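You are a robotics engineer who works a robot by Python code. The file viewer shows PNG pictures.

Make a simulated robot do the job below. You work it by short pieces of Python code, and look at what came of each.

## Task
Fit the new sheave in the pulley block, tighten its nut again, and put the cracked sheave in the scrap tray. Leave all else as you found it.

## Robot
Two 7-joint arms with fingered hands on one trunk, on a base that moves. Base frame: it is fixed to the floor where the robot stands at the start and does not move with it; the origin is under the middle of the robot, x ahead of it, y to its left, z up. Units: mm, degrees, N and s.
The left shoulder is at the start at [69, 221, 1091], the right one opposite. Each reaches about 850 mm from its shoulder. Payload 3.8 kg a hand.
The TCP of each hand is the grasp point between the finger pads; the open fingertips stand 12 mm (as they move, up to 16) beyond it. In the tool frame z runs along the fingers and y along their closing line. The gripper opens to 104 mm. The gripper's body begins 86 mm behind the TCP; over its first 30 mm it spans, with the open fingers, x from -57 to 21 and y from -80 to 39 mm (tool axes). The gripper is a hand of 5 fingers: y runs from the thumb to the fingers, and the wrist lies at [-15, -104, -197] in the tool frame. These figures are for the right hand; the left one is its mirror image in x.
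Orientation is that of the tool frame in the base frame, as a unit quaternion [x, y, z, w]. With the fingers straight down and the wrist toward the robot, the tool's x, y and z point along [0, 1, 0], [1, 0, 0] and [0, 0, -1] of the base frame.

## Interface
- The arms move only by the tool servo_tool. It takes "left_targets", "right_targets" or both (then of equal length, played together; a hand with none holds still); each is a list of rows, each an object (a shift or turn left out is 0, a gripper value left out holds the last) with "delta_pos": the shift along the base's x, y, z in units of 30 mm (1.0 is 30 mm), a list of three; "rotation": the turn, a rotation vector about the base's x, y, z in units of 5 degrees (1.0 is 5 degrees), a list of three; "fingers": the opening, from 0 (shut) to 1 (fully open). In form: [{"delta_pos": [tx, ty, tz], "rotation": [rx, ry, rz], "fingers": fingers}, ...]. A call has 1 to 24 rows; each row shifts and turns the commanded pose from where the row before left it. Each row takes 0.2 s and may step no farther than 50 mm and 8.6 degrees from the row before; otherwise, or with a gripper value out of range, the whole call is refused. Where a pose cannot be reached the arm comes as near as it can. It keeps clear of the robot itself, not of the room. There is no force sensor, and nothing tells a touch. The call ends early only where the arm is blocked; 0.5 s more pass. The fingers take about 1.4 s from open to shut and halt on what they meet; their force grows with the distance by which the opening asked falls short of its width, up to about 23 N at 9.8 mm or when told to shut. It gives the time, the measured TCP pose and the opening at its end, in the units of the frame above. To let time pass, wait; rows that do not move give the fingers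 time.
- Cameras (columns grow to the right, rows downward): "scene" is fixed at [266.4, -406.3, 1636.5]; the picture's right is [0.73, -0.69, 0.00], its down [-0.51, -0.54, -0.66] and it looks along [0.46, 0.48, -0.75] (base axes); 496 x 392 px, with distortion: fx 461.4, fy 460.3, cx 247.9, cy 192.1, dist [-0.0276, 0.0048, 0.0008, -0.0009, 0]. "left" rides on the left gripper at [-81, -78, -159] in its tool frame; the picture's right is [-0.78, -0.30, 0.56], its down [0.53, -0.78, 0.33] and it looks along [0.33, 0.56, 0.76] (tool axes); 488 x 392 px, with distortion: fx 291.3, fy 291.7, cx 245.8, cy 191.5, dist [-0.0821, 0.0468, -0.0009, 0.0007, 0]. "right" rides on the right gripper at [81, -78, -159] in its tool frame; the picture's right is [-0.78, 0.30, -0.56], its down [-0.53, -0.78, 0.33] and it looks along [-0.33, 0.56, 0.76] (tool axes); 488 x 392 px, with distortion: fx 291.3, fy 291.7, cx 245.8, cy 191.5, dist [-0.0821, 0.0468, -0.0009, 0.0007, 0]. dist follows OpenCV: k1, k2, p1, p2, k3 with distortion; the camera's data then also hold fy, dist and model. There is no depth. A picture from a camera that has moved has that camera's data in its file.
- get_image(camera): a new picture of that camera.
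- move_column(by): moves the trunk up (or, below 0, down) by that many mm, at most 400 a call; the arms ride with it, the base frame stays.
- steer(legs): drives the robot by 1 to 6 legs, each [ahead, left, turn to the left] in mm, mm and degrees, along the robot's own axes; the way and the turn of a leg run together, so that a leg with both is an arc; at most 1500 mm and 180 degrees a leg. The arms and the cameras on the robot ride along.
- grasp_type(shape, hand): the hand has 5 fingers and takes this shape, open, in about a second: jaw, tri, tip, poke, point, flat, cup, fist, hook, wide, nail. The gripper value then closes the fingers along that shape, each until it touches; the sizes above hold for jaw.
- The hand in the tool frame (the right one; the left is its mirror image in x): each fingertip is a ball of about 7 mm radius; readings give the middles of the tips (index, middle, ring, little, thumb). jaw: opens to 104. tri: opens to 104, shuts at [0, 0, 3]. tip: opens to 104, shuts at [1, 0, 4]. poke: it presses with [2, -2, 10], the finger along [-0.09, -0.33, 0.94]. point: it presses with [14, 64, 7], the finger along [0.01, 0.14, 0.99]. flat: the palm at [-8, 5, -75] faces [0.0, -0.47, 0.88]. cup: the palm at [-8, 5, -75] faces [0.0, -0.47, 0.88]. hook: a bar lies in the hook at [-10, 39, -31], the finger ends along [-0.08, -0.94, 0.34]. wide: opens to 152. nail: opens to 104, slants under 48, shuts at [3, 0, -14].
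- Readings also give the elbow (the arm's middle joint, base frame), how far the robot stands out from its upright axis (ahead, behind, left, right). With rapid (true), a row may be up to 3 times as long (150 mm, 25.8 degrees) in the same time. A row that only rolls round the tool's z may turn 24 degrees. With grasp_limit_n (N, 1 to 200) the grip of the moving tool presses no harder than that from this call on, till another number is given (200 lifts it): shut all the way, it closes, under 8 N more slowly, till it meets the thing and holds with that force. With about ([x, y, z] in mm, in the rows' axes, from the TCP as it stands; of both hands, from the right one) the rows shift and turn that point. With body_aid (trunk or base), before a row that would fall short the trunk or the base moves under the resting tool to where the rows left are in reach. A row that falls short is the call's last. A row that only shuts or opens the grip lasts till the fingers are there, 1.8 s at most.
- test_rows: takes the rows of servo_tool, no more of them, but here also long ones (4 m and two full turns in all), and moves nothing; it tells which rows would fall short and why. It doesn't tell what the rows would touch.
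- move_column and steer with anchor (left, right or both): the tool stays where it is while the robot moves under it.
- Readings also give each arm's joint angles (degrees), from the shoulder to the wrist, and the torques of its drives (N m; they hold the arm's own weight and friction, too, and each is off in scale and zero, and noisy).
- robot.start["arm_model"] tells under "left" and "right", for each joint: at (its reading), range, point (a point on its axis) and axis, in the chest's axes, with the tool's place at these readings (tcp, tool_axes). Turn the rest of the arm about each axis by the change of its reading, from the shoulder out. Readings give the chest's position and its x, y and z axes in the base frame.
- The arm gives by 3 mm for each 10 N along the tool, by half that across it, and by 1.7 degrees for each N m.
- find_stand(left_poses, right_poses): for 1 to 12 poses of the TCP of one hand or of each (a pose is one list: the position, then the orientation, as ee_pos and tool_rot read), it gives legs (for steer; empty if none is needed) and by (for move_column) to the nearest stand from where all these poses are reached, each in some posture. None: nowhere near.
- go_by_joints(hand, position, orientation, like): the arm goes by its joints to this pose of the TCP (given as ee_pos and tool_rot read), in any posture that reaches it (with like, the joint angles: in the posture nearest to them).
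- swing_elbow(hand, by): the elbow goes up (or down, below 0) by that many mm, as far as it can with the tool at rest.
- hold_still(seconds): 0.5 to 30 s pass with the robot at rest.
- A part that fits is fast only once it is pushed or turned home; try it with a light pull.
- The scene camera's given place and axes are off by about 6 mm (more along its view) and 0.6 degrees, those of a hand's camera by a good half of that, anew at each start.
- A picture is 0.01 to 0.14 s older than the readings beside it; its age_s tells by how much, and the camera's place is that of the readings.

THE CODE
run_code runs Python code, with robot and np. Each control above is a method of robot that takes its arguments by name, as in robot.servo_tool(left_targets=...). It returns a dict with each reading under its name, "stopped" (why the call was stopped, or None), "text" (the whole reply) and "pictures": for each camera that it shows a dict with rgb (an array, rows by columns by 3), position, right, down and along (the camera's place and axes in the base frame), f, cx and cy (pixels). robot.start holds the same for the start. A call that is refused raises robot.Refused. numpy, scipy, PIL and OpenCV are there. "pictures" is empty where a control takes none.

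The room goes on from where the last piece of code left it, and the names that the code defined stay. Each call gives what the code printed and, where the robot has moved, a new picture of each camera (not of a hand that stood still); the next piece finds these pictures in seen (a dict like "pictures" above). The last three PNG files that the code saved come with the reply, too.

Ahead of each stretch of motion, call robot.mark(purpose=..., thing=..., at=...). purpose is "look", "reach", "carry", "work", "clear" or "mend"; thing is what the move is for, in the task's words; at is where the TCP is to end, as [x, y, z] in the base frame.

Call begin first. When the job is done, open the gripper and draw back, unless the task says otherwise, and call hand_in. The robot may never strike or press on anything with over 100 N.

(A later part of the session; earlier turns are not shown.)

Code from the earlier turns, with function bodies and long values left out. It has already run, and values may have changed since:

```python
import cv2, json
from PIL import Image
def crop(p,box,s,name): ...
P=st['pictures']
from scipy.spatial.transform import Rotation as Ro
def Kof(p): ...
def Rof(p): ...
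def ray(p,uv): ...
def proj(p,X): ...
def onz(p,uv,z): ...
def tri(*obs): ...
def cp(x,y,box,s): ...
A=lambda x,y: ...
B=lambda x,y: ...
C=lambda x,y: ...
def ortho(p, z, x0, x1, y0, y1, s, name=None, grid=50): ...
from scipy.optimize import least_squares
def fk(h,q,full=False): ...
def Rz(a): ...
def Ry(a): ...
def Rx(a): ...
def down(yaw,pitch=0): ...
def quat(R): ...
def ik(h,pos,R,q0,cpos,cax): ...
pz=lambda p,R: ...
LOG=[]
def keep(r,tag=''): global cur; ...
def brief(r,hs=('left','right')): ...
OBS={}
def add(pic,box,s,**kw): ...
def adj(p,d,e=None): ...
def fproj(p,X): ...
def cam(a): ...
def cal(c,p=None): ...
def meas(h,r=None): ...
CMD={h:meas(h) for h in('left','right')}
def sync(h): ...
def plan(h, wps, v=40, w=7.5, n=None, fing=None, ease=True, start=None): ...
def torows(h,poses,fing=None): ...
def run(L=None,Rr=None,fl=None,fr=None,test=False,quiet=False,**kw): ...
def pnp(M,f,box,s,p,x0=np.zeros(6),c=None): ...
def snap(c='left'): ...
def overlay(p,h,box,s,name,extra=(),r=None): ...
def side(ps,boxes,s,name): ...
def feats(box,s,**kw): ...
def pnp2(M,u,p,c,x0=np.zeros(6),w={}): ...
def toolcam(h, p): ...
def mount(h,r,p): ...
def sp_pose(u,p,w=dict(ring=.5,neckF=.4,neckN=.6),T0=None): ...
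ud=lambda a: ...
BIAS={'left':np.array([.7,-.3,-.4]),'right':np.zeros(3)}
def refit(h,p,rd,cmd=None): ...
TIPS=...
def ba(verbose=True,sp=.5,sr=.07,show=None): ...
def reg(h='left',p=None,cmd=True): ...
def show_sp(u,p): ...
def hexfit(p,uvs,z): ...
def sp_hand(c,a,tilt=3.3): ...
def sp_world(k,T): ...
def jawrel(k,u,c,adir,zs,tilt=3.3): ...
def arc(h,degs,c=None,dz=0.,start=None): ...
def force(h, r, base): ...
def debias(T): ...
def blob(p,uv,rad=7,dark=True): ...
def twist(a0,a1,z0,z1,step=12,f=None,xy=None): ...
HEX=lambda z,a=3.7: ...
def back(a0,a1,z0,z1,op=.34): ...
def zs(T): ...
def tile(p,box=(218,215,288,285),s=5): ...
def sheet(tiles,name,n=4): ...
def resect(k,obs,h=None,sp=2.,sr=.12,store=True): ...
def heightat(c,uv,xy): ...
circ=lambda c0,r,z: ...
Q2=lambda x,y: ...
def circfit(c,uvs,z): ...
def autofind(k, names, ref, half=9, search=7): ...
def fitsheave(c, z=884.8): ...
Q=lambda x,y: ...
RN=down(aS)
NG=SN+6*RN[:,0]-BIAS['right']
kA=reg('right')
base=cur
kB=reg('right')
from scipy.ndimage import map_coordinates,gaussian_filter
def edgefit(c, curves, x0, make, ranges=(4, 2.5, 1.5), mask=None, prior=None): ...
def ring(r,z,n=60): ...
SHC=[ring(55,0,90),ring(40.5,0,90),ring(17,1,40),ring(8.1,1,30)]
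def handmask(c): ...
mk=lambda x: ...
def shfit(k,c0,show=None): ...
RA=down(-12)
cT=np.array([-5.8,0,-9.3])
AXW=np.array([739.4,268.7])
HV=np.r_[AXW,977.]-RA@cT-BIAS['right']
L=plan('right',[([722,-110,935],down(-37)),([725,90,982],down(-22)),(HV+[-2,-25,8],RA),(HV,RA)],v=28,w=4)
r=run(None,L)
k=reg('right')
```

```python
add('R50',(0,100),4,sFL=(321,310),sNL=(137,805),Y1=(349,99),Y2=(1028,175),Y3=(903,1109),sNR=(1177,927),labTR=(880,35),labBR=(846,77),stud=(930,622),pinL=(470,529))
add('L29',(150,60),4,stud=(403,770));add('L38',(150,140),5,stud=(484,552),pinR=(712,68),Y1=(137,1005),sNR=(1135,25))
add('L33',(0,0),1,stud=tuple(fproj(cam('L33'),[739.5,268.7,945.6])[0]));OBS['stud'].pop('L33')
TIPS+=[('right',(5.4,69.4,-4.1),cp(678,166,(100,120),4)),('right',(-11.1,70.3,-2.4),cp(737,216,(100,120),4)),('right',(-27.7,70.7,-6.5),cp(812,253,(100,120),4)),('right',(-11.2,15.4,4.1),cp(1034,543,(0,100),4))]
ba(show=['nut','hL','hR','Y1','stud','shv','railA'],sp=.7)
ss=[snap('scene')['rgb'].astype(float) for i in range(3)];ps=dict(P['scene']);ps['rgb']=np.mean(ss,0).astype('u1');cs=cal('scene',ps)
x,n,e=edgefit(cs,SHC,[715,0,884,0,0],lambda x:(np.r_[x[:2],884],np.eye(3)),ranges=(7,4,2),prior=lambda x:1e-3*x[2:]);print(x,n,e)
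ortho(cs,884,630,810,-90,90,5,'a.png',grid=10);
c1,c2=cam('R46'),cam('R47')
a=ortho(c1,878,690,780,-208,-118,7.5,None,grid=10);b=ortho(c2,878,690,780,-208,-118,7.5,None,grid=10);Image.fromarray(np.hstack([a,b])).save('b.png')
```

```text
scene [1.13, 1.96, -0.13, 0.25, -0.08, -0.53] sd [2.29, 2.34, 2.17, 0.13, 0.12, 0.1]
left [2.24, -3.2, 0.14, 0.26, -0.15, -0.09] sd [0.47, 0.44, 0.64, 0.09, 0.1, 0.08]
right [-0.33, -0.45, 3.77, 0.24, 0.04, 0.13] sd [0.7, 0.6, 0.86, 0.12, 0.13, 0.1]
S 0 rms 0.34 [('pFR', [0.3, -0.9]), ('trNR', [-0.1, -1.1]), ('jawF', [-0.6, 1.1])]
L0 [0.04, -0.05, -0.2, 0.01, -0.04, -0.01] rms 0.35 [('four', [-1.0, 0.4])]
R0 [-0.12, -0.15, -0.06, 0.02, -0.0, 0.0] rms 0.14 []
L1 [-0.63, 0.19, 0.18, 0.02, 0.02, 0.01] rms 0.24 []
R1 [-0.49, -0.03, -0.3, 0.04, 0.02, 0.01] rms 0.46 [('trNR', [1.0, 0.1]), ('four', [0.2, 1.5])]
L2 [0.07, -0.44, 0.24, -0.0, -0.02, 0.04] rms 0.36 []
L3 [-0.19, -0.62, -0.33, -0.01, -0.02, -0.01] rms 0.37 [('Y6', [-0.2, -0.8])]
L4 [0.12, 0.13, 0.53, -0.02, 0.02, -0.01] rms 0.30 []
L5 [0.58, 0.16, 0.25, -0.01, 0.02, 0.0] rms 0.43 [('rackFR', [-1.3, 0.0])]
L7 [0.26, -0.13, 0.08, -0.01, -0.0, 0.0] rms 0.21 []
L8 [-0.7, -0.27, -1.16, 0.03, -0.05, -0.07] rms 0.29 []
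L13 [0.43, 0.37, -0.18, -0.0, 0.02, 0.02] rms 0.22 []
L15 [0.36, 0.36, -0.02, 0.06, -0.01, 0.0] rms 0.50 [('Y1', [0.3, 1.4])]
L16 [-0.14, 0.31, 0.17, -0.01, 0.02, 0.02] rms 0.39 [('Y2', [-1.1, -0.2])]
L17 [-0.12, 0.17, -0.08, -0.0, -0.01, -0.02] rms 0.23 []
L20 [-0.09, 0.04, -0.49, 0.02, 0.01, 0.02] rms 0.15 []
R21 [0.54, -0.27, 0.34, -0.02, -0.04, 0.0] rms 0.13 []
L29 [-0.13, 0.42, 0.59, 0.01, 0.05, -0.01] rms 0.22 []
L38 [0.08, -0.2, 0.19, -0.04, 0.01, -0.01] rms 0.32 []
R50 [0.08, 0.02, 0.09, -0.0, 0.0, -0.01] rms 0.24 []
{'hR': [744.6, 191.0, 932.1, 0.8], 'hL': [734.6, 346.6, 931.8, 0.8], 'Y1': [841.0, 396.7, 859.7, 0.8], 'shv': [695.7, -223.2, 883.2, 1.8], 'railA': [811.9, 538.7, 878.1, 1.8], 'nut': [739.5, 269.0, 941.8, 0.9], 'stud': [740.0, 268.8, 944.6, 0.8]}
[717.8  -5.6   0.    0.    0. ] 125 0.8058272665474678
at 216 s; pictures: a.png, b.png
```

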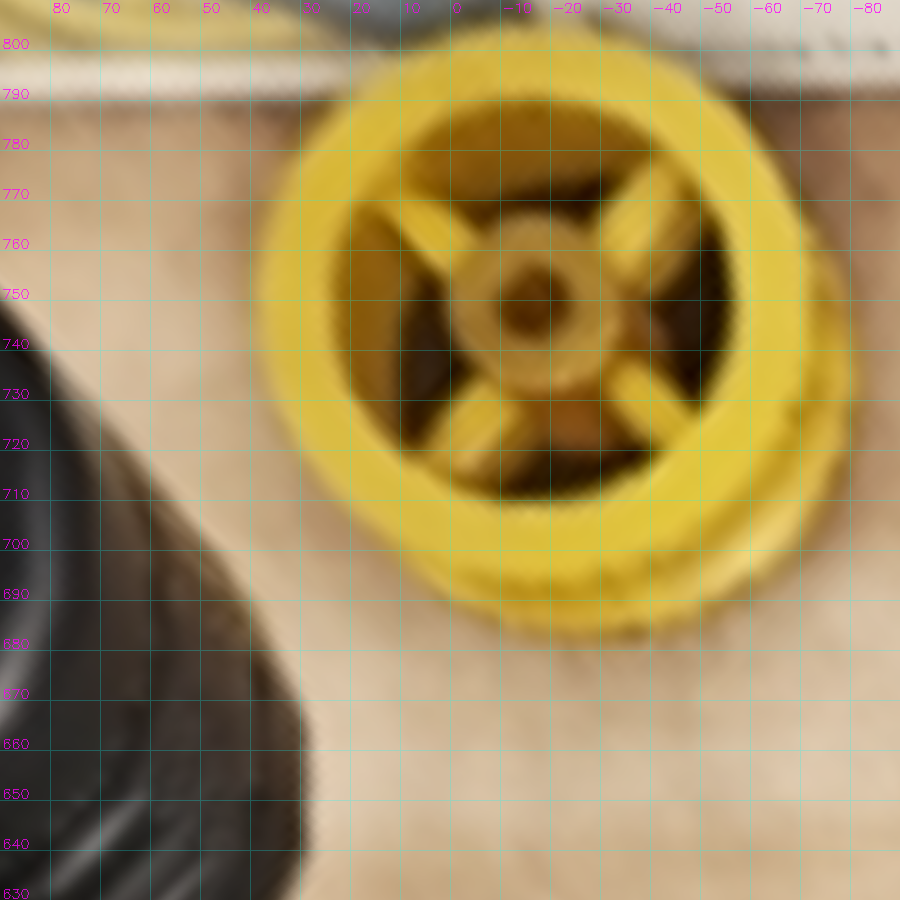

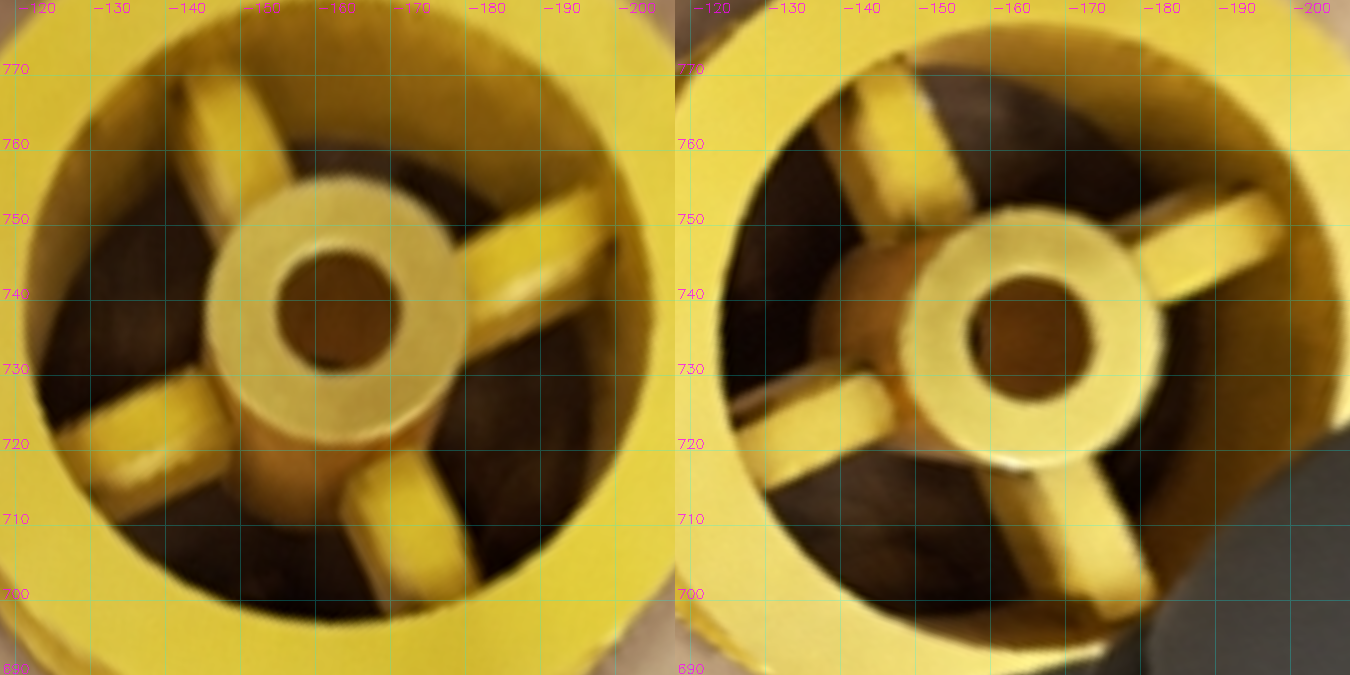

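```python
robot.mark(purpose='mend',thing='new sheave',at=[750,-16,881])
r=keep(robot.grasp_type(shape='tri',hand='right'))
BIAS['right']=np.array([-.3,-.3,.5]);RH=down(2,-4)
L=plan('right',[([742,120,972],down(-5,-2)),([749,0,945],RH),(np.array([750,-16.5,912])-BIAS['right'],RH)],v=36)
r=run(None,L,fr=0.39);print(r['right_fingertips'])
k=reg('right');SH=shfit(k,[749.5,-16.5,884])
overlay(cam(k),'right',(130,140,330,360),5,'a.png',extra=[cu[0]@SH[3].T+SH[2] for cu in SHC]);ortho(cam(k),878,700,800,-66,34,8,'b.png',grid=10)
side([P['scene'],snap('scene')],[(245,30,496,290)]*2,2,'c.png')
```

```text
t 219.9 stopped None
right [750.6, -18.1, 912.7] ypr [ 2.3  3.9 -0.1] w 39.8 q [90.9, 66.3, -73.4, 113.2, -114.7, 74.0, -134.4] tq [15.53, 1.97, 11.41, 1.22, -0.62, -0.83, 0.06]
right err [ 0.3 -1.9  1.2] [-0.1 -0.1  0.4]
[[9.3, 27.6, 3.8], [-9.5, 27.6, 4.9], [-25.3, -6.6, -55.7], [-35.6, -8.7, -62.4], [0.5, -28.0, 3.5]]
registered R51
R51 top centre [749.2 -15.7 882.4] tilt [-0.3 -0.9] 191 0.27 in tool [ 1.8  0.7 29.8] axis in tool [0.004, -0.084, -0.996]
at 220 s; pictures: scene, right, a.png, b.png, c.png
```

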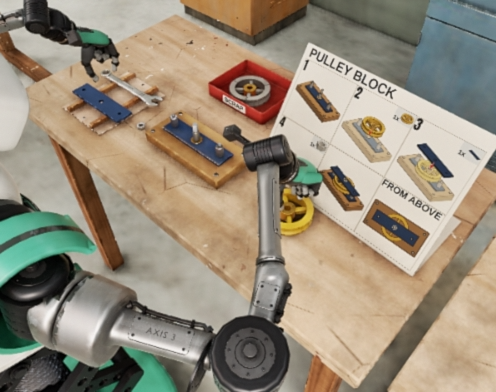

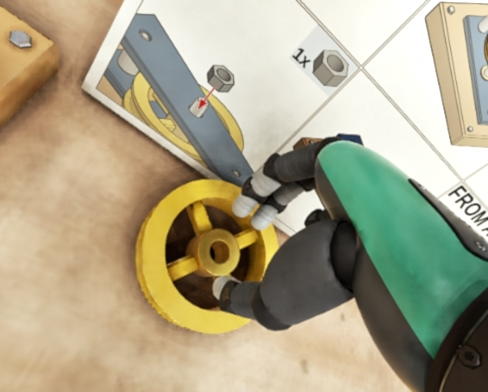

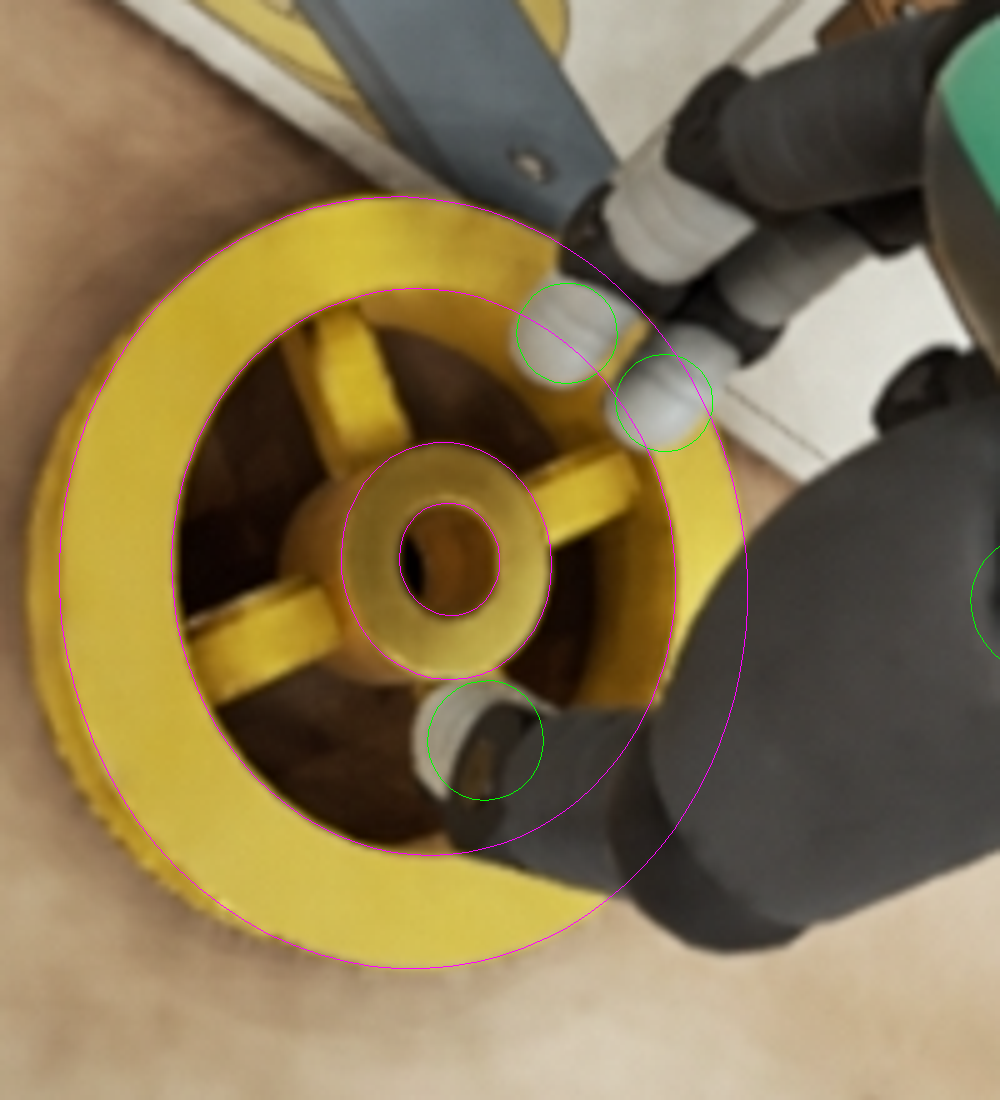

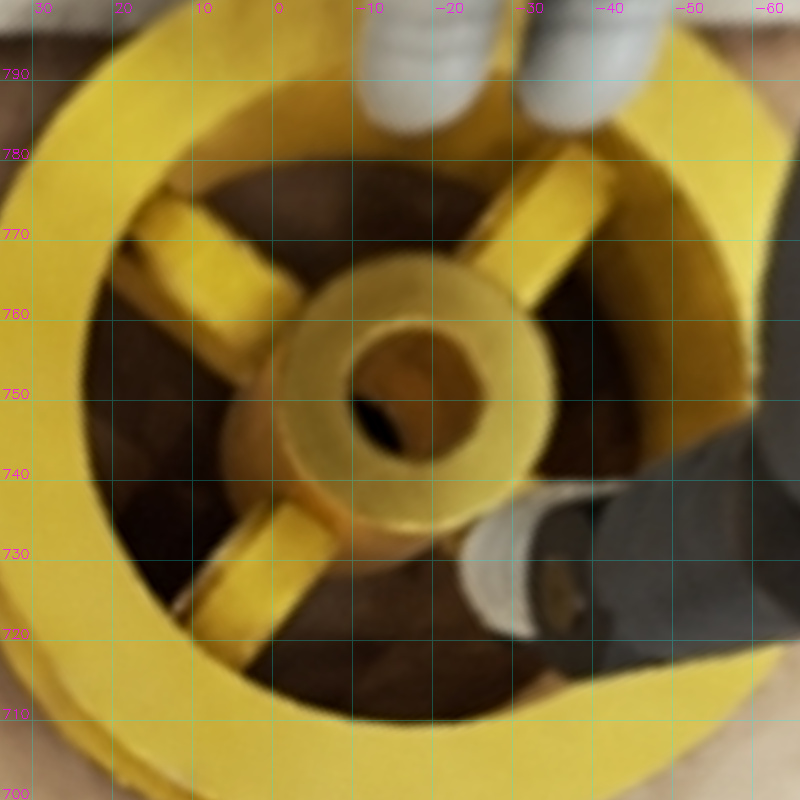

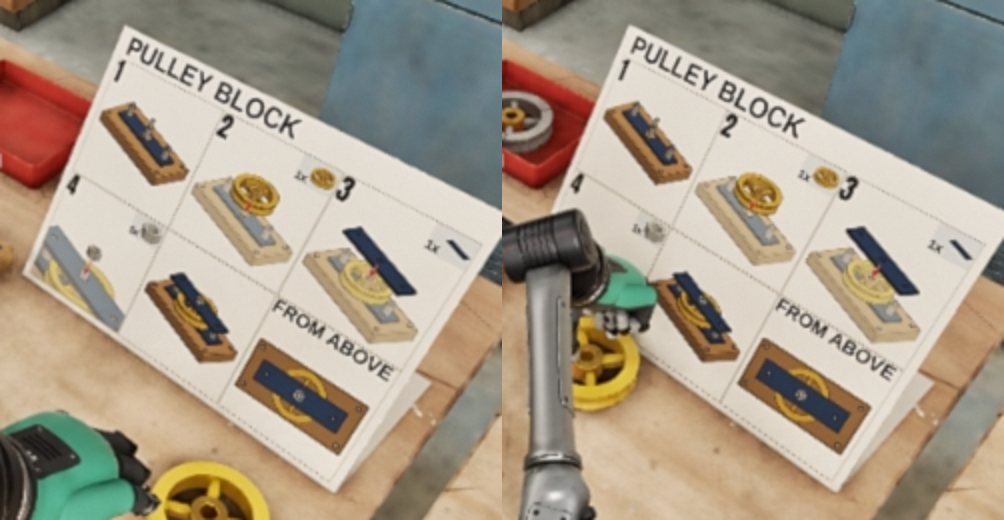

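```python
print(CMD, BIAS)
from PIL import Image
p=snap('right'); Image.fromarray(p['rgb']).resize((976,784),Image.LANCZOS).save('r.png')
p=snap('scene'); Image.fromarray(p['rgb']).resize((992,784),Image.LANCZOS).save('s.png')
```

```text
{'left': (array([690., 560., 965.]), array([[-0.1,  1. ,  0. ],
       [ 1. ,  0.1,  0. ],
       [ 0. ,  0. , -1. ]])), 'right': (array([750.3, -16.2, 911.5]), array([[-0. ,  1. , -0.1],
       [ 1. ,  0. , -0. ],
       [ 0. , -0.1, -1. ]]))} {'left': array([0.4, 1. , 2.5]), 'right': array([-0.3, -0.3,  0.5])}
at 220 s; pictures: r.png, s.png
```

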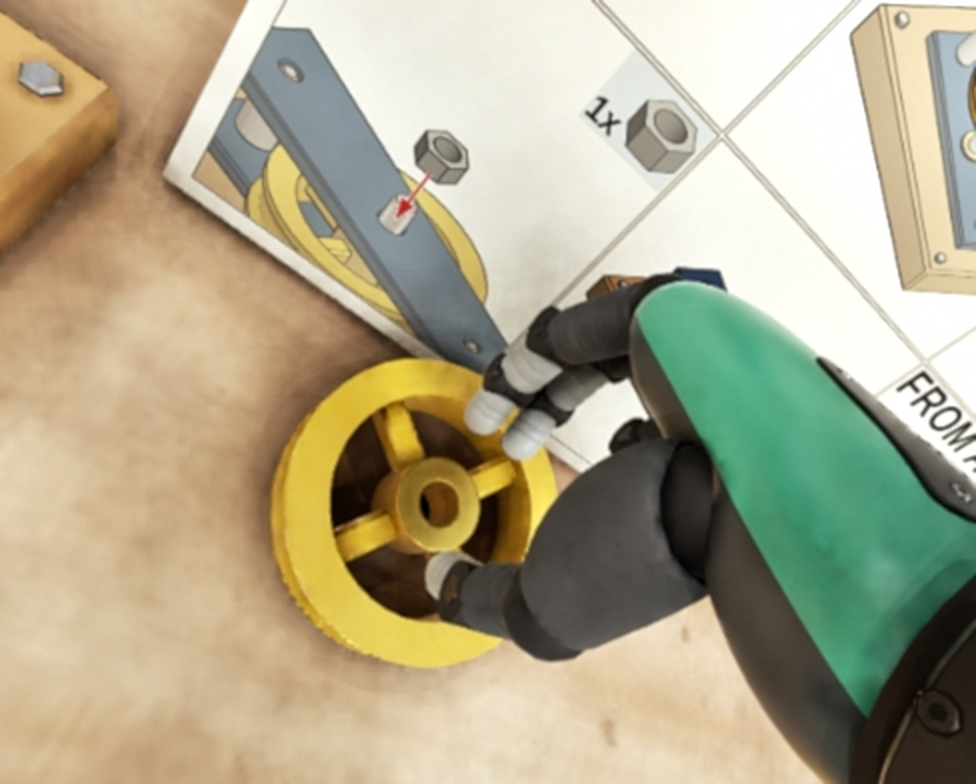

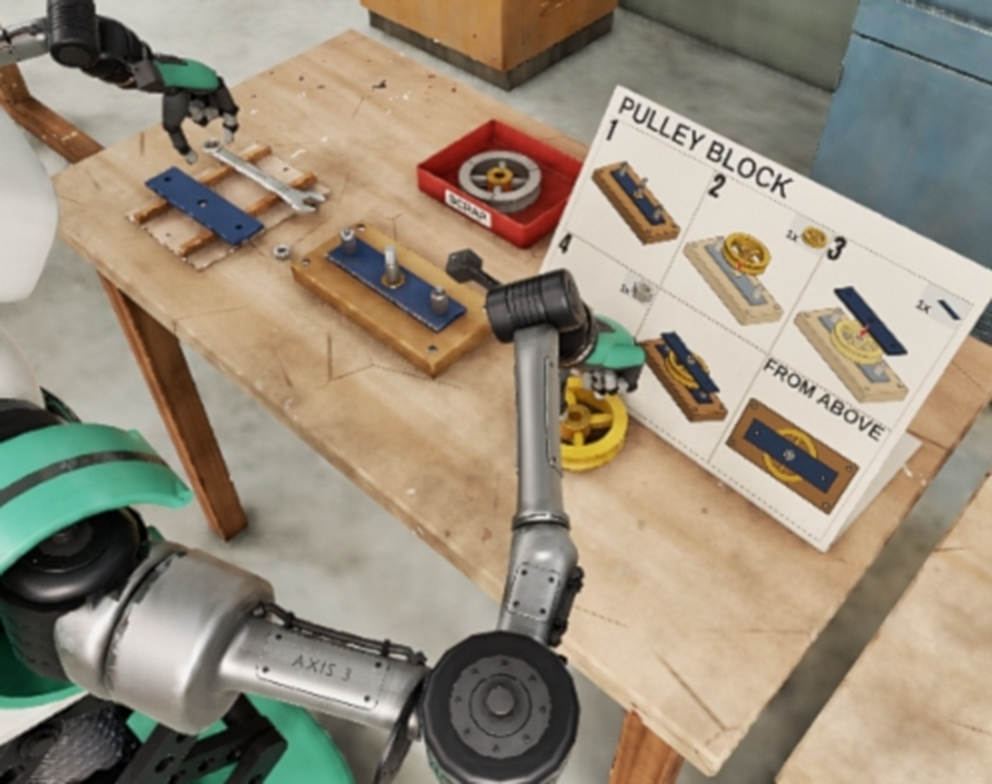

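```python
print(cur['text'][:3000])
print(cur.keys())
k=reg('right');o=shfit(k,[749.2,-15.7,883],show='f.png')
```

```text
time_s: 219.9
left_ee_pos: [688.6, 562.4, 969.4]
left_tool_rot: [0.683, 0.73, 0.013, 0.008]
left_width: 40.6
left_shape: tip
left_fingertips: [[0.3, 27.7, 4.5], [9.0, -3.9, -48.1], [25.5, -6.9, -54.8], [36.0, -8.5, -61.9], [0.2, -28.4, 2.3]]
left_joint angles: [122.0, 89.4, -96.9, 125.7, 72.3, -71.4, 42.5]
left_joint torques: [5.17, -3.26, 10.11, 0.07, -0.51, 0.35, 0.09]
left_elbow: [303.4, 739.7, 1100.6]
right_ee_pos: [750.6, -18.1, 912.7]
right_tool_rot: [0.692, 0.721, -0.025, -0.023]
right_width: 39.8
right_shape: tri
right_fingertips: [[9.3, 27.6, 3.8], [-9.5, 27.6, 4.9], [-25.3, -6.6, -55.7], [-35.6, -8.7, -62.4], [0.5, -28.0, 3.5]]
right_joint angles: [90.9, 66.3, -73.4, 113.2, -114.7, 74.0, -134.4]
right_joint torques: [15.53, 1.97, 11.41, 1.22, -0.62, -0.83, 0.06]
right_elbow: [416.0, -249.7, 1072.4]
right joints allow a turn about the tool's z of: [320.0, -20.0]
trunk travel left (down, up): [-176.0, 280.0]
robot x, y, heading: [207.2, 228.1, -0.3]
stands out: [613.0, 346.0, 579.0, 549.0]
chest position: [233.1, 225.8, 1099.1]
chest axes: [[0.9787, 0.0006, -0.2054], [-0.0007, 1.0, -0.0001], [0.2054, 0.0002, 0.9787]]
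dict_keys(['stopped', 'text', 'time_s', 'left_ee_pos', 'left_tool_rot', 'left_width', 'left_shape', 'left_fingertips', 'left_joint angles', 'left_joint torques', 'left_elbow', 'right_ee_pos', 'right_tool_rot', 'right_width', 'right_shape', 'right_fingertips', 'right_joint angles', 'right_joint torques', 'right_elbow', "right joints allow a turn about the tool's z of", 'trunk travel left (down, up)', 'robot x, y, heading', 'stands out', 'chest position', 'chest axes', 'pictures'])
registered R52
R52 top centre [749.2 -15.7 882.4] tilt [-0.4 -1. ] 191 0.25 in tool [ 1.8  0.7 29.9] axis in tool [0.006, -0.085, -0.996]
at 220 s; pictures: f.png
```

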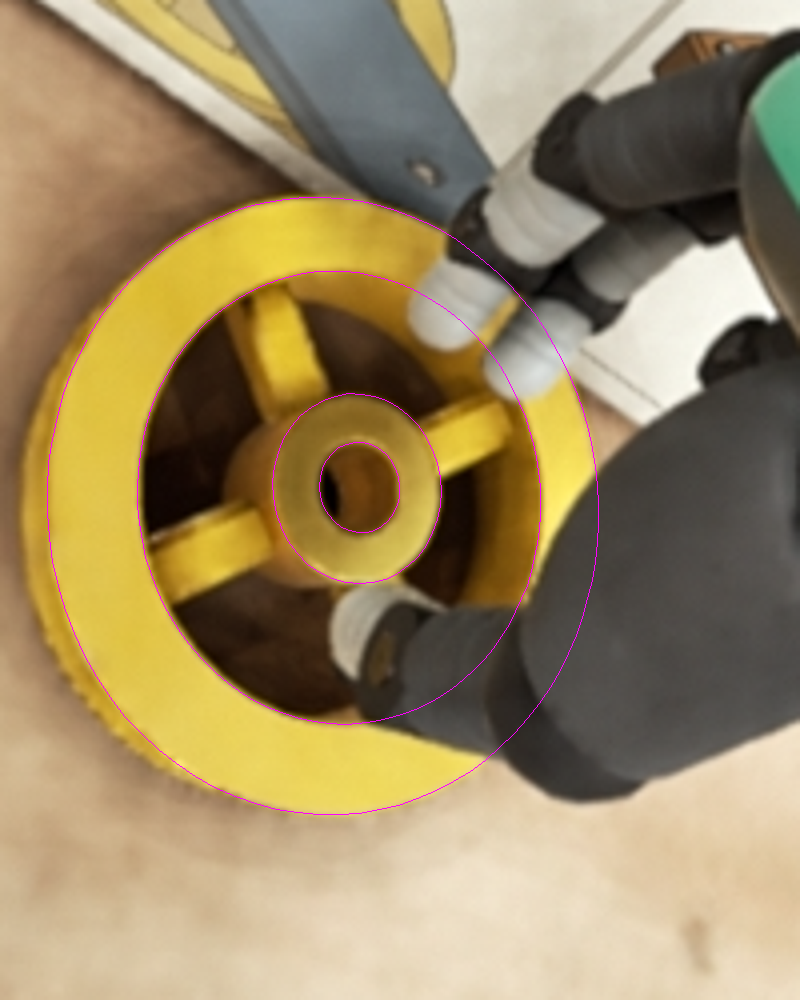

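```python
c=cam('R52');tin,ain,t,Rs=o
ex=[]
for a in [50,140,230,320]:
    u=np.array([np.cos(np.radians(a)),np.sin(np.radians(a)),0]);v=np.array([-u[1],u[0],0])
    ex.append(np.array([t+u*r+v*w+[0,0,-6] for r,w in[(17,-4.25),(40.5,-4.25),(40.5,4.25),(17,4.25)]]))
overlay(c,'right',(150,160,300,330),6,'f.png',extra=ex)
ortho(c,t[2]-6,690,810,-76,44,7,'o.png',grid=0)
print(c.get('tcp'))
```

```text
(array([750.5, -17.5, 912.2]), array([[-0. ,  1. , -0.1],
       [ 1. ,  0. , -0. ],
       [-0. , -0.1, -1. ]]))
at 220 s; pictures: f.png, o.png
```

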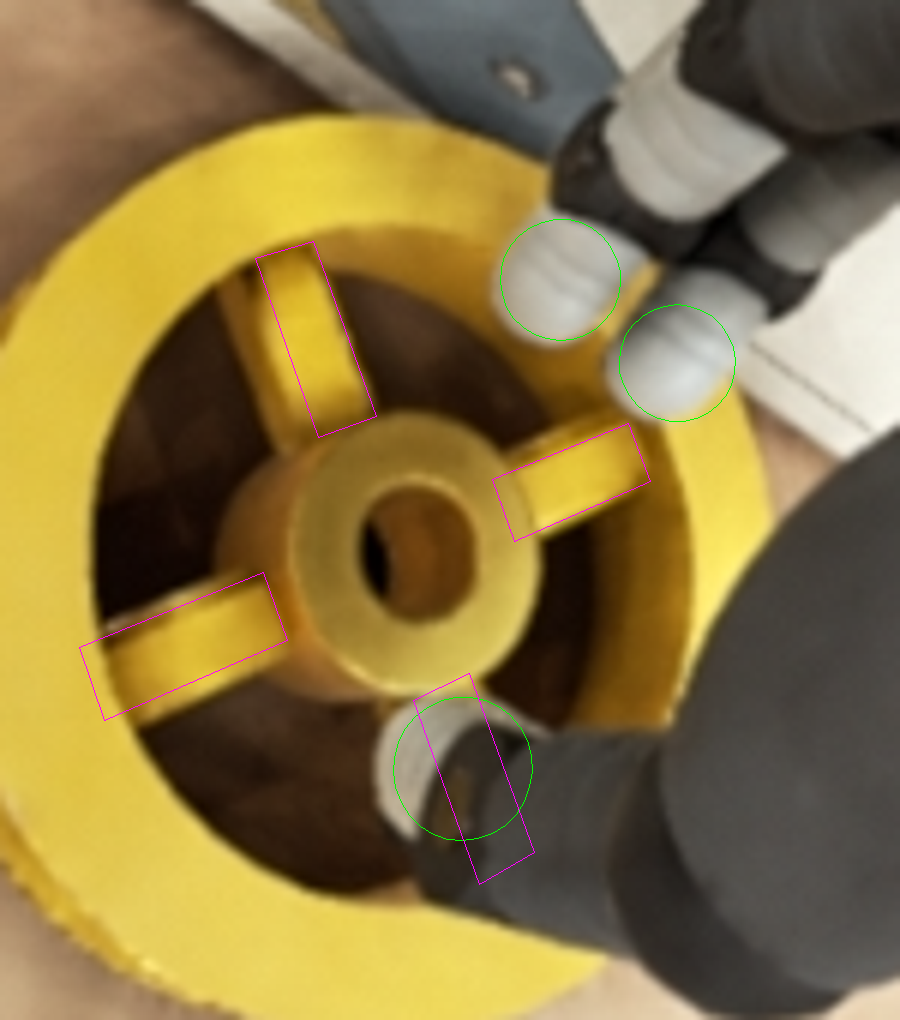

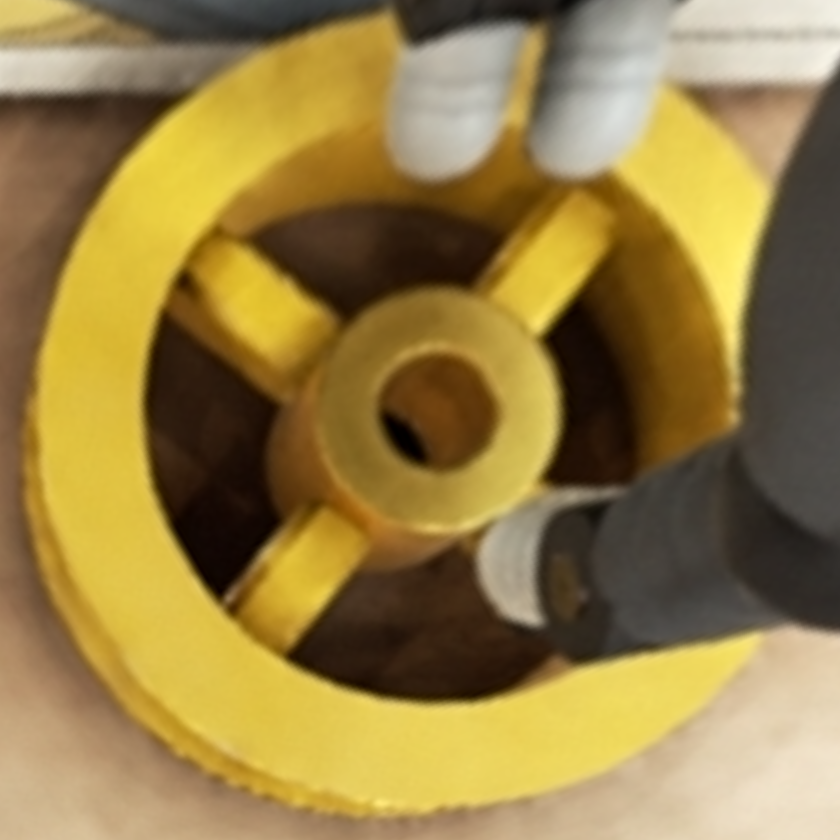

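```python
RH=down(5,-4)
tg=t-RH@np.array([0,-.5,-3.6])+(CMD['right'][0]-c['tcp'][0])
print(tg)
robot.mark(purpose='reach',thing='new sheave',at=tg.round().tolist())
P_=plan('right',[(tg+[0,0,16],RH),(tg,RH)],v=11)
print(len(P_))
r=run(Rr=P_)
print(r['right_fingertips'],r['right_width'])
k=reg('right');o2=shfit(k,t,show='f.png')
```

```text
[749.2 -14.4 878. ]
5
t 221.4 stopped None
right [751.6, -13.7, 885.9] ypr [ 5.   2.6 -0.4] w 39.7 q [87.6, 67.1, -74.7, 114.1, -117.7, 68.9, -135.3] tq [6.9, 1.83, 3.82, 1.0, 0.63, 0.4, 0.06]
right err [2.4 0.7 7.9] [-0.2 -1.4  0. ]
[[9.3, 27.6, 3.8], [-8.5, 24.5, 2.5], [-25.3, -6.6, -55.7], [-35.6, -8.7, -62.4], [0.5, -28.0, 3.5]] 39.7
registered R53
R53 top centre [749.8 -16.3 878. ] tilt [-0.3 -1.1] 153 0.26 in tool [-1.7 -0.2  4. ] axis in tool [0.003, -0.073, -0.997]
at 221 s; pictures: scene, right, f.png
```

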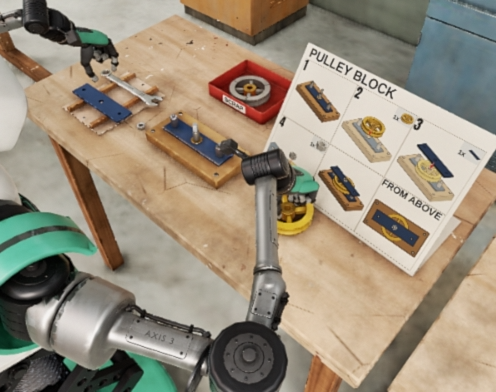

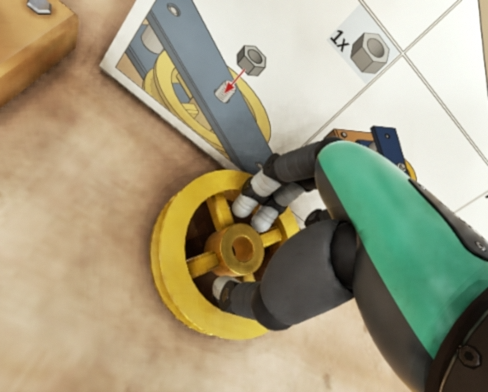

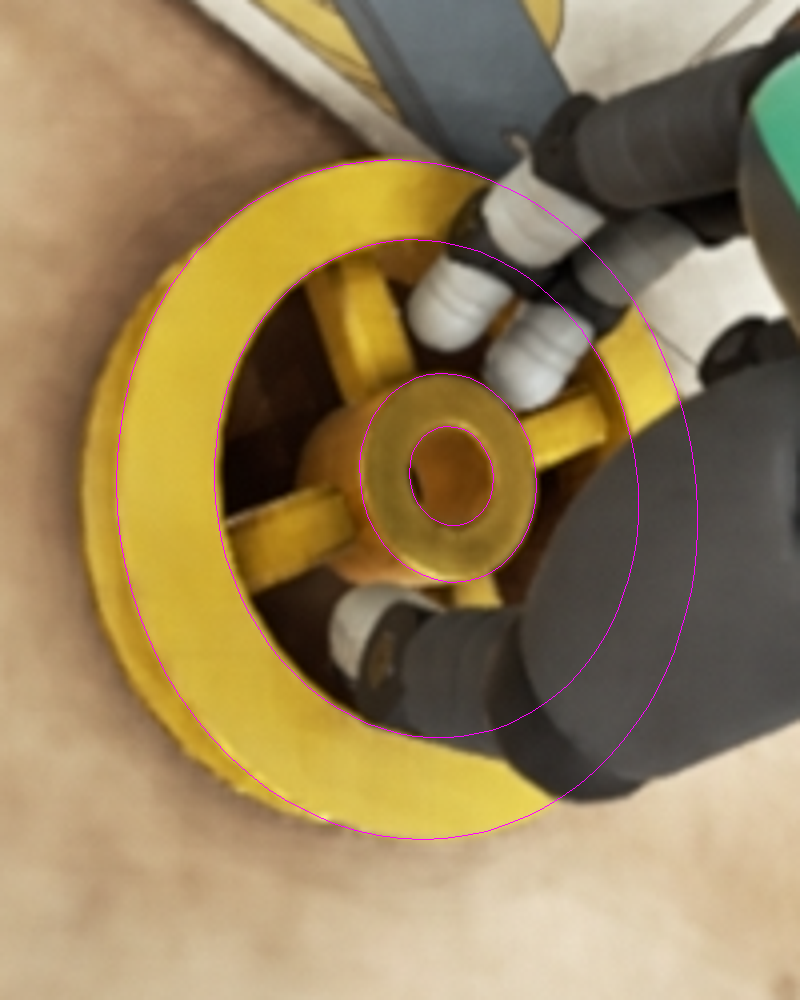

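```python
c=cam('R53');tc=toolcam('right',c)
print([f for f in ['ray','unproj','onz','onplane','proj'] if f in globals()])
crop(c,(195,150,315,320),7,'c.png')
print(force('right',cur,LOG[-2][1]))
for tag,rr in LOG[-22:]:
    if 'right_fingertips' in rr: print(rr['time_s'],rr['right_shape'],rr['right_ee_pos'],rr['right_width'],rr['right_fingertips'][0],rr['right_fingertips'][1],rr['right_fingertips'][4])
```

```text
['ray', 'onz', 'proj']
[ -1.    1.2 -17.4]
180.3 jaw [685.3, -217.0, 1001.3] 103.7 [6.0, 57.3, 2.5] [-11.0, 58.6, 3.9] [0.0, -58.5, 1.1]
181.8 jaw [685.6, -216.9, 1001.0] 103.7 [6.0, 57.3, 2.5] [-11.0, 58.6, 3.9] [0.0, -58.5, 1.1]
183.3 jaw [685.7, -216.9, 1001.0] 103.7 [6.0, 57.3, 2.5] [-11.0, 58.6, 3.9] [0.0, -58.5, 1.1]
184.2 jaw [685.6, -217.0, 1001.1] 103.7 [6.0, 57.3, 2.5] [-11.0, 58.6, 3.9] [0.0, -58.5, 1.1]
186.5 jaw [685.5, -216.9, 1001.3] 103.7 [6.0, 57.3, 2.5] [-11.0, 58.6, 3.9] [0.0, -58.5, 1.1]
187.8 jaw [685.7, -217.0, 1001.0] 103.7 [6.0, 57.3, 2.5] [-11.0, 58.6, 3.9] [0.0, -58.5, 1.1]
189.5 jaw [685.7, -217.0, 1001.0] 103.7 [6.0, 57.3, 2.5] [-11.0, 58.6, 3.9] [0.0, -58.5, 1.1]
191.0 jaw [686.0, -216.9, 1000.9] 103.7 [6.0, 57.3, 2.5] [-11.0, 58.6, 3.9] [0.0, -58.5, 1.1]
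192.3 jaw [685.9, -217.0, 1000.9] 103.7 [6.0, 57.3, 2.5] [-11.0, 58.6, 3.9] [0.0, -58.5, 1.1]
195.9 jaw [686.1, -216.9, 1000.8] 103.7 [6.0, 57.3, 2.5] [-11.0, 58.6, 3.9] [0.0, -58.5, 1.1]
197.8 jaw [685.8, -217.0, 1000.9] 103.7 [6.0, 57.3, 2.5] [-11.0, 58.6, 3.9] [0.0, -58.5, 1.1]
201.4 jaw [685.9, -217.0, 1000.9] 103.7 [6.0, 57.3, 2.5] [-11.0, 58.6, 3.9] [0.0, -58.5, 1.1]
202.3 wide [685.6, -216.9, 1001.1] 151.1 [5.6, 82.0, -13.2] [-10.3, 81.2, -13.2] [-1.0, -84.0, -14.2]
203.8 wide [695.0, -218.8, 905.8] 127.0 [5.4, 69.4, -4.1] [-11.1, 70.3, -2.4] [-0.2, -70.9, -4.3]
206.0 wide [739.4, -159.2, 899.4] 129.9 [6.2, 70.8, -4.6] [-11.2, 72.1, -4.1] [-0.3, -72.1, -6.9]
207.3 wide [738.7, -158.6, 871.6] 123.5 [5.6, 69.1, -2.7] [-11.1, 70.2, -2.0] [-0.1, -68.7, -4.4]
208.8 wide [738.0, -156.9, 874.1] 107.4 [6.2, 61.0, 0.6] [-10.0, 61.2, 3.0] [-0.6, -60.6, 1.2]
210.2 wide [732.1, -158.2, 896.4] 106.6 [6.1, 60.6, 2.2] [-10.0, 61.2, 3.0] [-0.7, -60.0, 1.2]
214.2 wide [740.4, 275.9, 968.0] 50.6 [5.2, 51.9, 5.3] [-11.2, 15.4, 4.1] [-0.1, -27.6, 2.8]
217.4 tri [740.3, 275.5, 967.8] 97.1 [9.2, 59.2, 3.0] [-9.1, 54.1, 5.3] [-0.4, -56.9, 1.9]
219.9 tri [750.6, -18.1, 912.7] 39.8 [9.3, 27.6, 3.8] [-9.5, 27.6, 4.9] [0.5, -28.0, 3.5]
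221.4 tri [751.6, -13.7, 885.9] 39.7 [9.3, 27.6, 3.8] [-8.5, 24.5, 2.5] [0.5, -28.0, 3.5]
at 221 s; pictures: c.png
```

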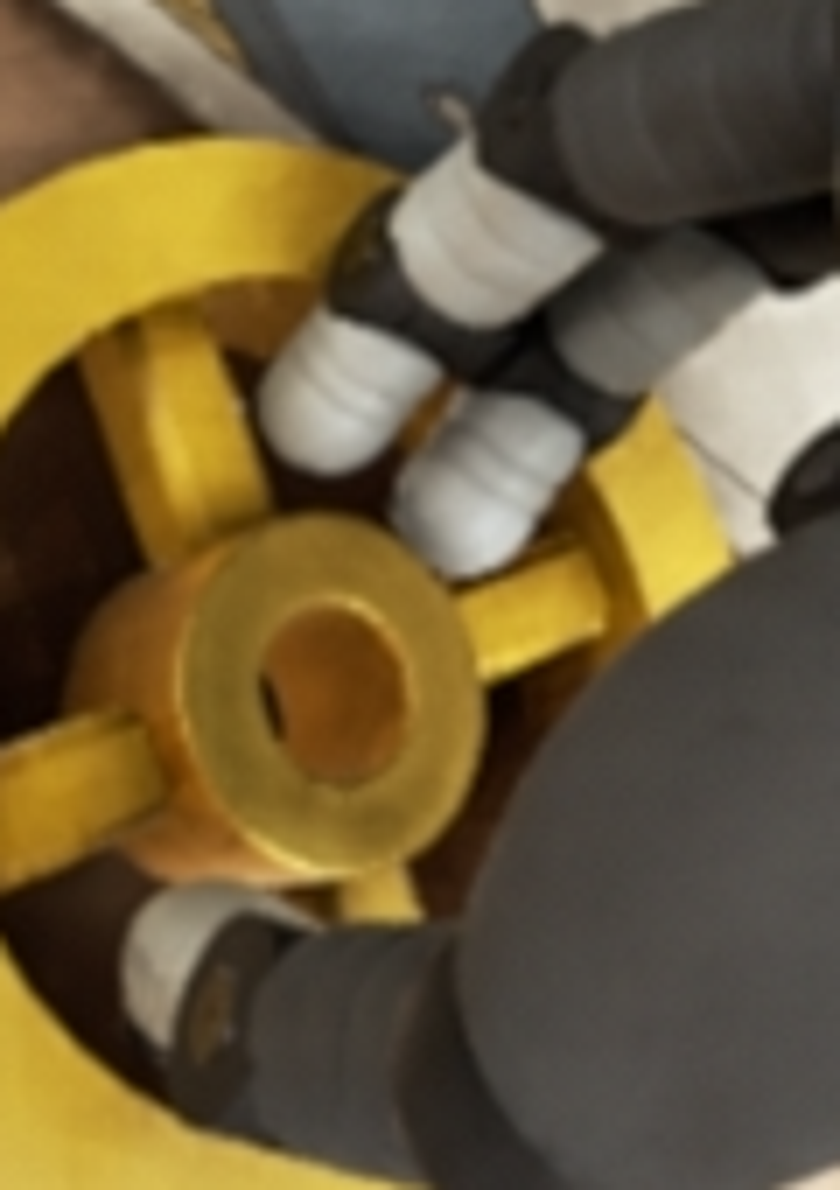

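```python
def onx(tc,uv,x):
    o,d=ray(tc,uv);return o+d*(x-o[0])/d[0]
cv=lambda u,v:(195+u/7-.5,150+v/7-.5)
for nm,uv,xs in[('idx tip',cv(328,405),[9.3]),('idx dip',cv(405,300),[9,10,11]),('idx pip',cv(560,140),[9,11,13]),('mid tip',cv(462,505),[-8.5]),('mid dip',cv(565,385),[-9,-10]),('th tip',cv(205,970),[.5]),('th ip',cv(290,1020),[0,4,8])]:
    print(nm,[onx(tc,uv,x).round(1).tolist() for x in xs])
for tag,rr in LOG:
    if 'left_fingertips' in rr and 175<rr['time_s']<203: print(rr['time_s'],rr['left_shape'],rr['left_ee_pos'],rr['left_width'],rr['left_fingertips'][0],rr['left_fingertips'][1],rr['left_fingertips'][4])
```

```text
idx tip [[9.3, 26.3, 3.8]]
idx dip [[9.0, 36.6, -3.9], [10.0, 35.1, -6.0], [11.0, 33.5, -8.2]]
idx pip [[9.0, 47.7, -23.9], [11.0, 44.3, -27.6], [13.0, 40.8, -31.3]]
mid tip [[-8.5, 25.0, 3.5]]
mid dip [[-9.0, 36.3, -8.1], [-10.0, 37.6, -6.4]]
th tip [[0.5, -28.6, 5.0]]
th ip [[0.0, -33.7, -11.3], [4.0, -35.8, -18.5], [8.0, -37.9, -25.6]]
175.7 tri [740.5, 270.7, 960.2] 40.6 [-8.5, 28.9, 2.7] [8.8, 29.6, 4.4] [-0.4, -30.7, 2.6]
179.6 tri [662.2, 574.8, 891.4] 40.6 [-7.2, 28.9, 3.8] [8.8, 29.6, 4.4] [-0.4, -30.7, 2.6]
180.3 tri [662.3, 574.1, 888.8] 40.6 [-7.2, 28.9, 3.8] [8.8, 29.6, 4.4] [-0.4, -30.7, 2.6]
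181.8 tri [662.8, 574.1, 885.0] 60.1 [-9.2, 36.0, 3.6] [8.8, 37.0, 3.6] [0.3, -38.1, 3.1]
183.3 tri [678.9, 500.2, 969.7] 60.1 [-9.2, 36.0, 3.6] [8.8, 37.0, 3.6] [0.3, -38.1, 3.1]
184.2 tip [678.9, 500.5, 969.4] 92.5 [-0.5, 58.1, 2.1] [9.5, -3.7, -42.8] [-0.4, -59.1, 1.3]
186.5 tip [738.8, 267.6, 948.7] 43.6 [-0.2, 28.8, 4.4] [9.4, -3.9, -46.2] [-0.4, -30.0, 3.0]
187.8 tip [740.1, 268.9, 923.1] 39.9 [0.4, 26.3, 4.7] [9.4, -3.9, -46.2] [-0.8, -28.6, 2.8]
189.5 tip [739.8, 268.9, 922.6] 30.3 [-1.2, 21.5, 4.0] [8.0, -3.8, -56.3] [-1.1, -21.6, 3.1]
191.0 tip [739.0, 268.6, 940.4] 27.5 [-2.2, 19.5, 3.6] [9.0, -3.7, -58.6] [0.3, -20.9, 2.8]
192.3 tip [739.8, 268.6, 983.5] 27.0 [-2.2, 19.5, 3.6] [9.0, -3.7, -58.6] [-1.4, -20.3, 2.5]
195.9 tip [980.8, 338.1, 898.9] 25.4 [-2.0, 18.6, 3.9] [9.0, -3.7, -58.6] [-4.5, -18.3, 1.9]
197.8 tip [982.6, 336.1, 891.4] 38.8 [0.0, 26.5, 4.3] [9.0, -3.9, -48.1] [-0.9, -27.2, 2.5]
201.4 tip [690.7, 563.3, 969.3] 40.6 [0.3, 27.7, 4.5] [9.0, -3.9, -48.1] [0.2, -28.4, 2.3]
202.3 tip [690.6, 563.5, 969.5] 40.6 [0.3, 27.7, 4.5] [9.0, -3.9, -48.1] [0.2, -28.4, 2.3]
at 221 s; pictures: none, as the robot has not moved
```

```python
SC=np.array([749.5,-15.9,882.3]);OFR=np.array([-.2,1.0,-.7])
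RH=down(5,0);uy=RH[:,1]
G=SC-19.2*uy+OFR+[0,0,-7]
robot.mark(purpose='mend',thing='new sheave',at=G.round().tolist())
p0=CMD['right'][0];Rm=down(5,-2)
P_=[(np.r_[p0[:2],888],down(5,-4),.39),(np.r_[p0[:2]+[-1,0],896],Rm,.39),(np.r_[(p0[:2]*.7+G[:2]*.3),898],RH,.56),(np.r_[(p0[:2]*.3+G[:2]*.7),898],RH,.76),(np.r_[G[:2],897],RH,.76)]
r=run(Rr=P_)
print(r['right_fingertips'],r['right_width'])
k=reg('right');o2=shfit(k,SC,show='f.png');c=cam(k);crop(c,(175,130,325,350),5,'c.png')
```

```text
t 222.9 stopped None
right [730.9, -15.8, 897.5] ypr [ 4.8  0.3 -0.2] w 78.8 q [87.3, 72.1, -73.5, 121.0, -118.8, 68.4, -132.7] tq [13.99, 2.24, 11.28, 0.54, -0.55, -0.87, -0.01]
right err [0.7 0.8 0.5] [-0.3  0.2 -0.2]
[[8.7, 46.7, 3.7], [-8.1, 45.8, 3.2], [-25.3, -6.6, -55.7], [-35.6, -8.7, -62.4], [-0.4, -48.6, 3.0]] 78.8
registered R54
R54 top centre [750.1 -16.3 882. ] tilt [-0.4 -1.8] 153 0.24 in tool [-1.4 20.  15.7] axis in tool [0.008, -0.032, -0.999]
at 223 s; pictures: scene, right, f.png, c.png
```

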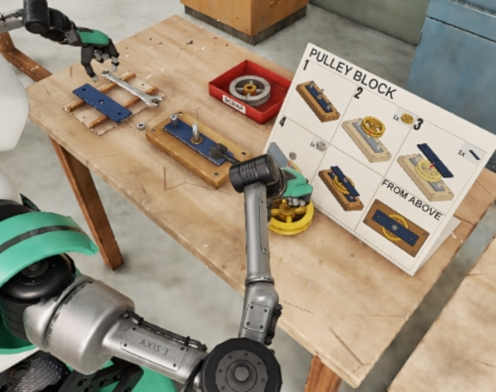

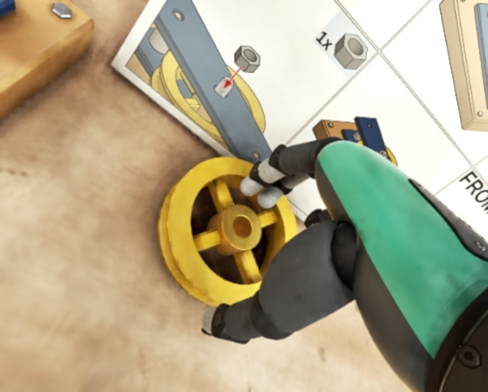

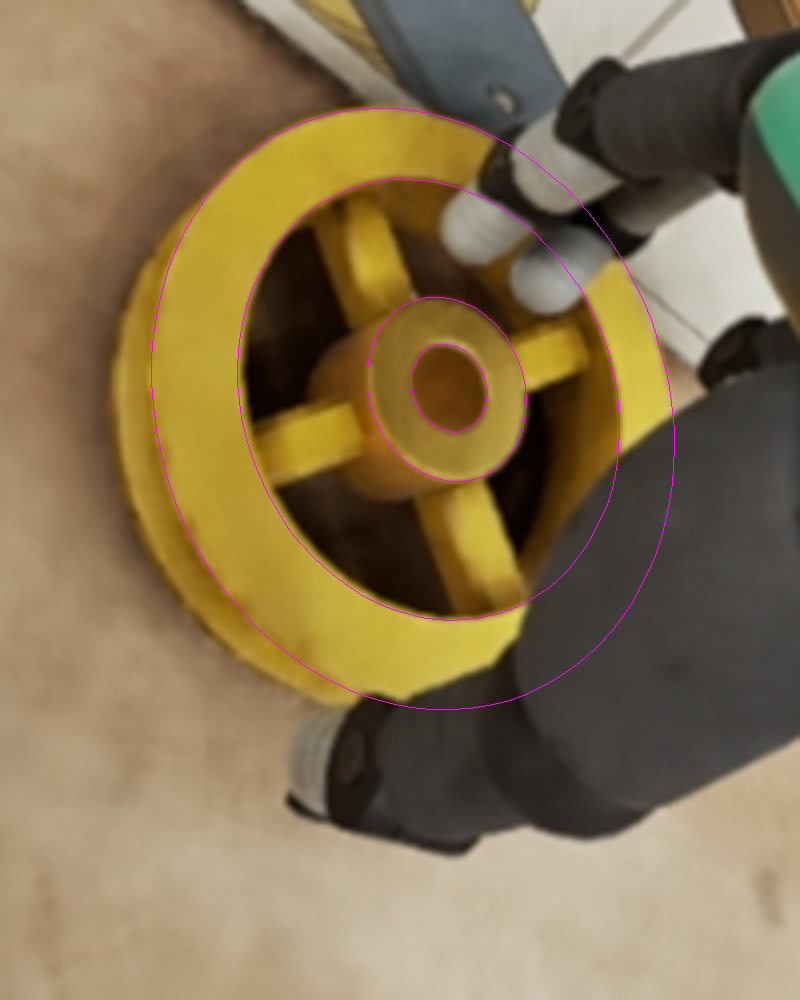

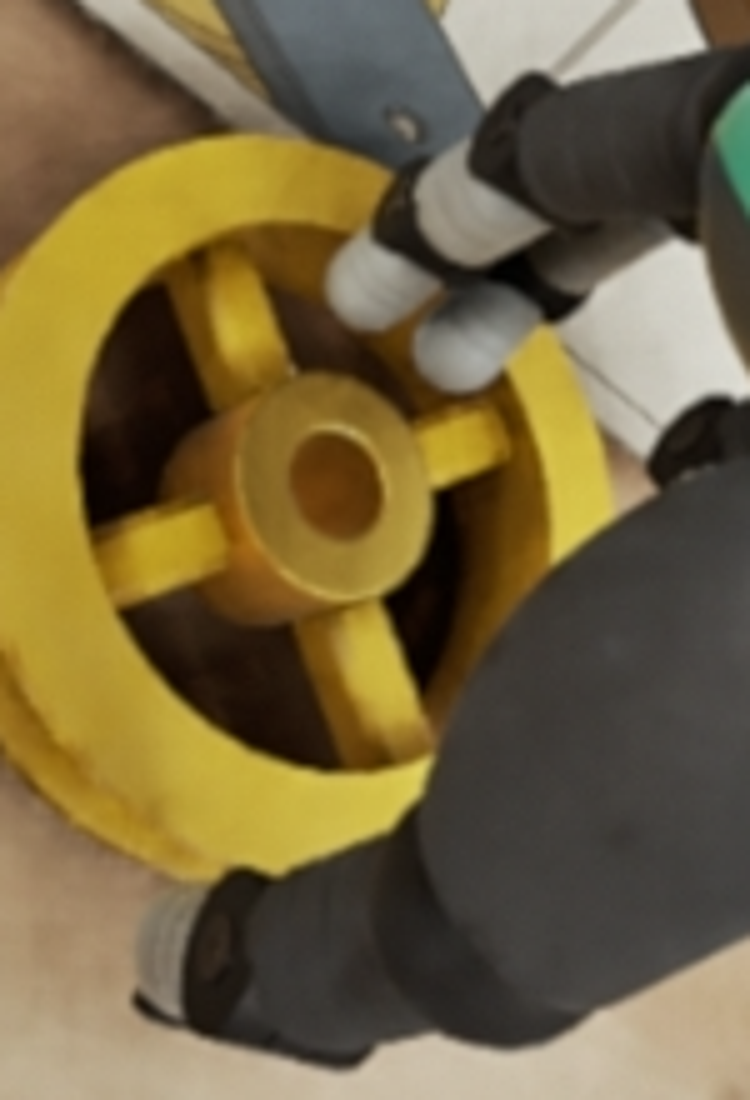

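```python
tc=toolcam('right',c)
cv=lambda u,v:(175+u/5-.5,130+v/5-.5)
for nm,uv,xs in[('idx tip',cv(372,286),[8.7]),('idx dip',cv(432,232),[9,10]),('idx pip',cv(530,150),[9,11]),('mid tip',cv(462,346),[-8.1]),('mid dip',cv(540,285),[-8.5,-10]),('th tip',cv(190,950),[-.4]),('th ip',cv(260,965),[0,4])]:
    print(nm,[onx(tc,uv,x).round(1).tolist() for x in xs])
print(c['tcp'][0]-CMD['right'][0])
```

```text
idx tip [[8.7, 46.2, 5.7]]
idx dip [[9.0, 50.0, -7.8], [10.0, 48.2, -9.9]]
idx pip [[9.0, 54.9, -27.5], [11.0, 51.3, -31.1]]
mid tip [[-8.1, 45.8, 4.4]]
mid dip [[-8.5, 51.0, -11.3], [-10.0, 53.2, -8.8]]
th tip [[-0.4, -47.4, 6.9]]
th ip [[0.0, -48.9, -10.9], [4.0, -50.2, -18.1]]
[-0.1  0.   0.7]
at 223 s; pictures: none, as the robot has not moved
```

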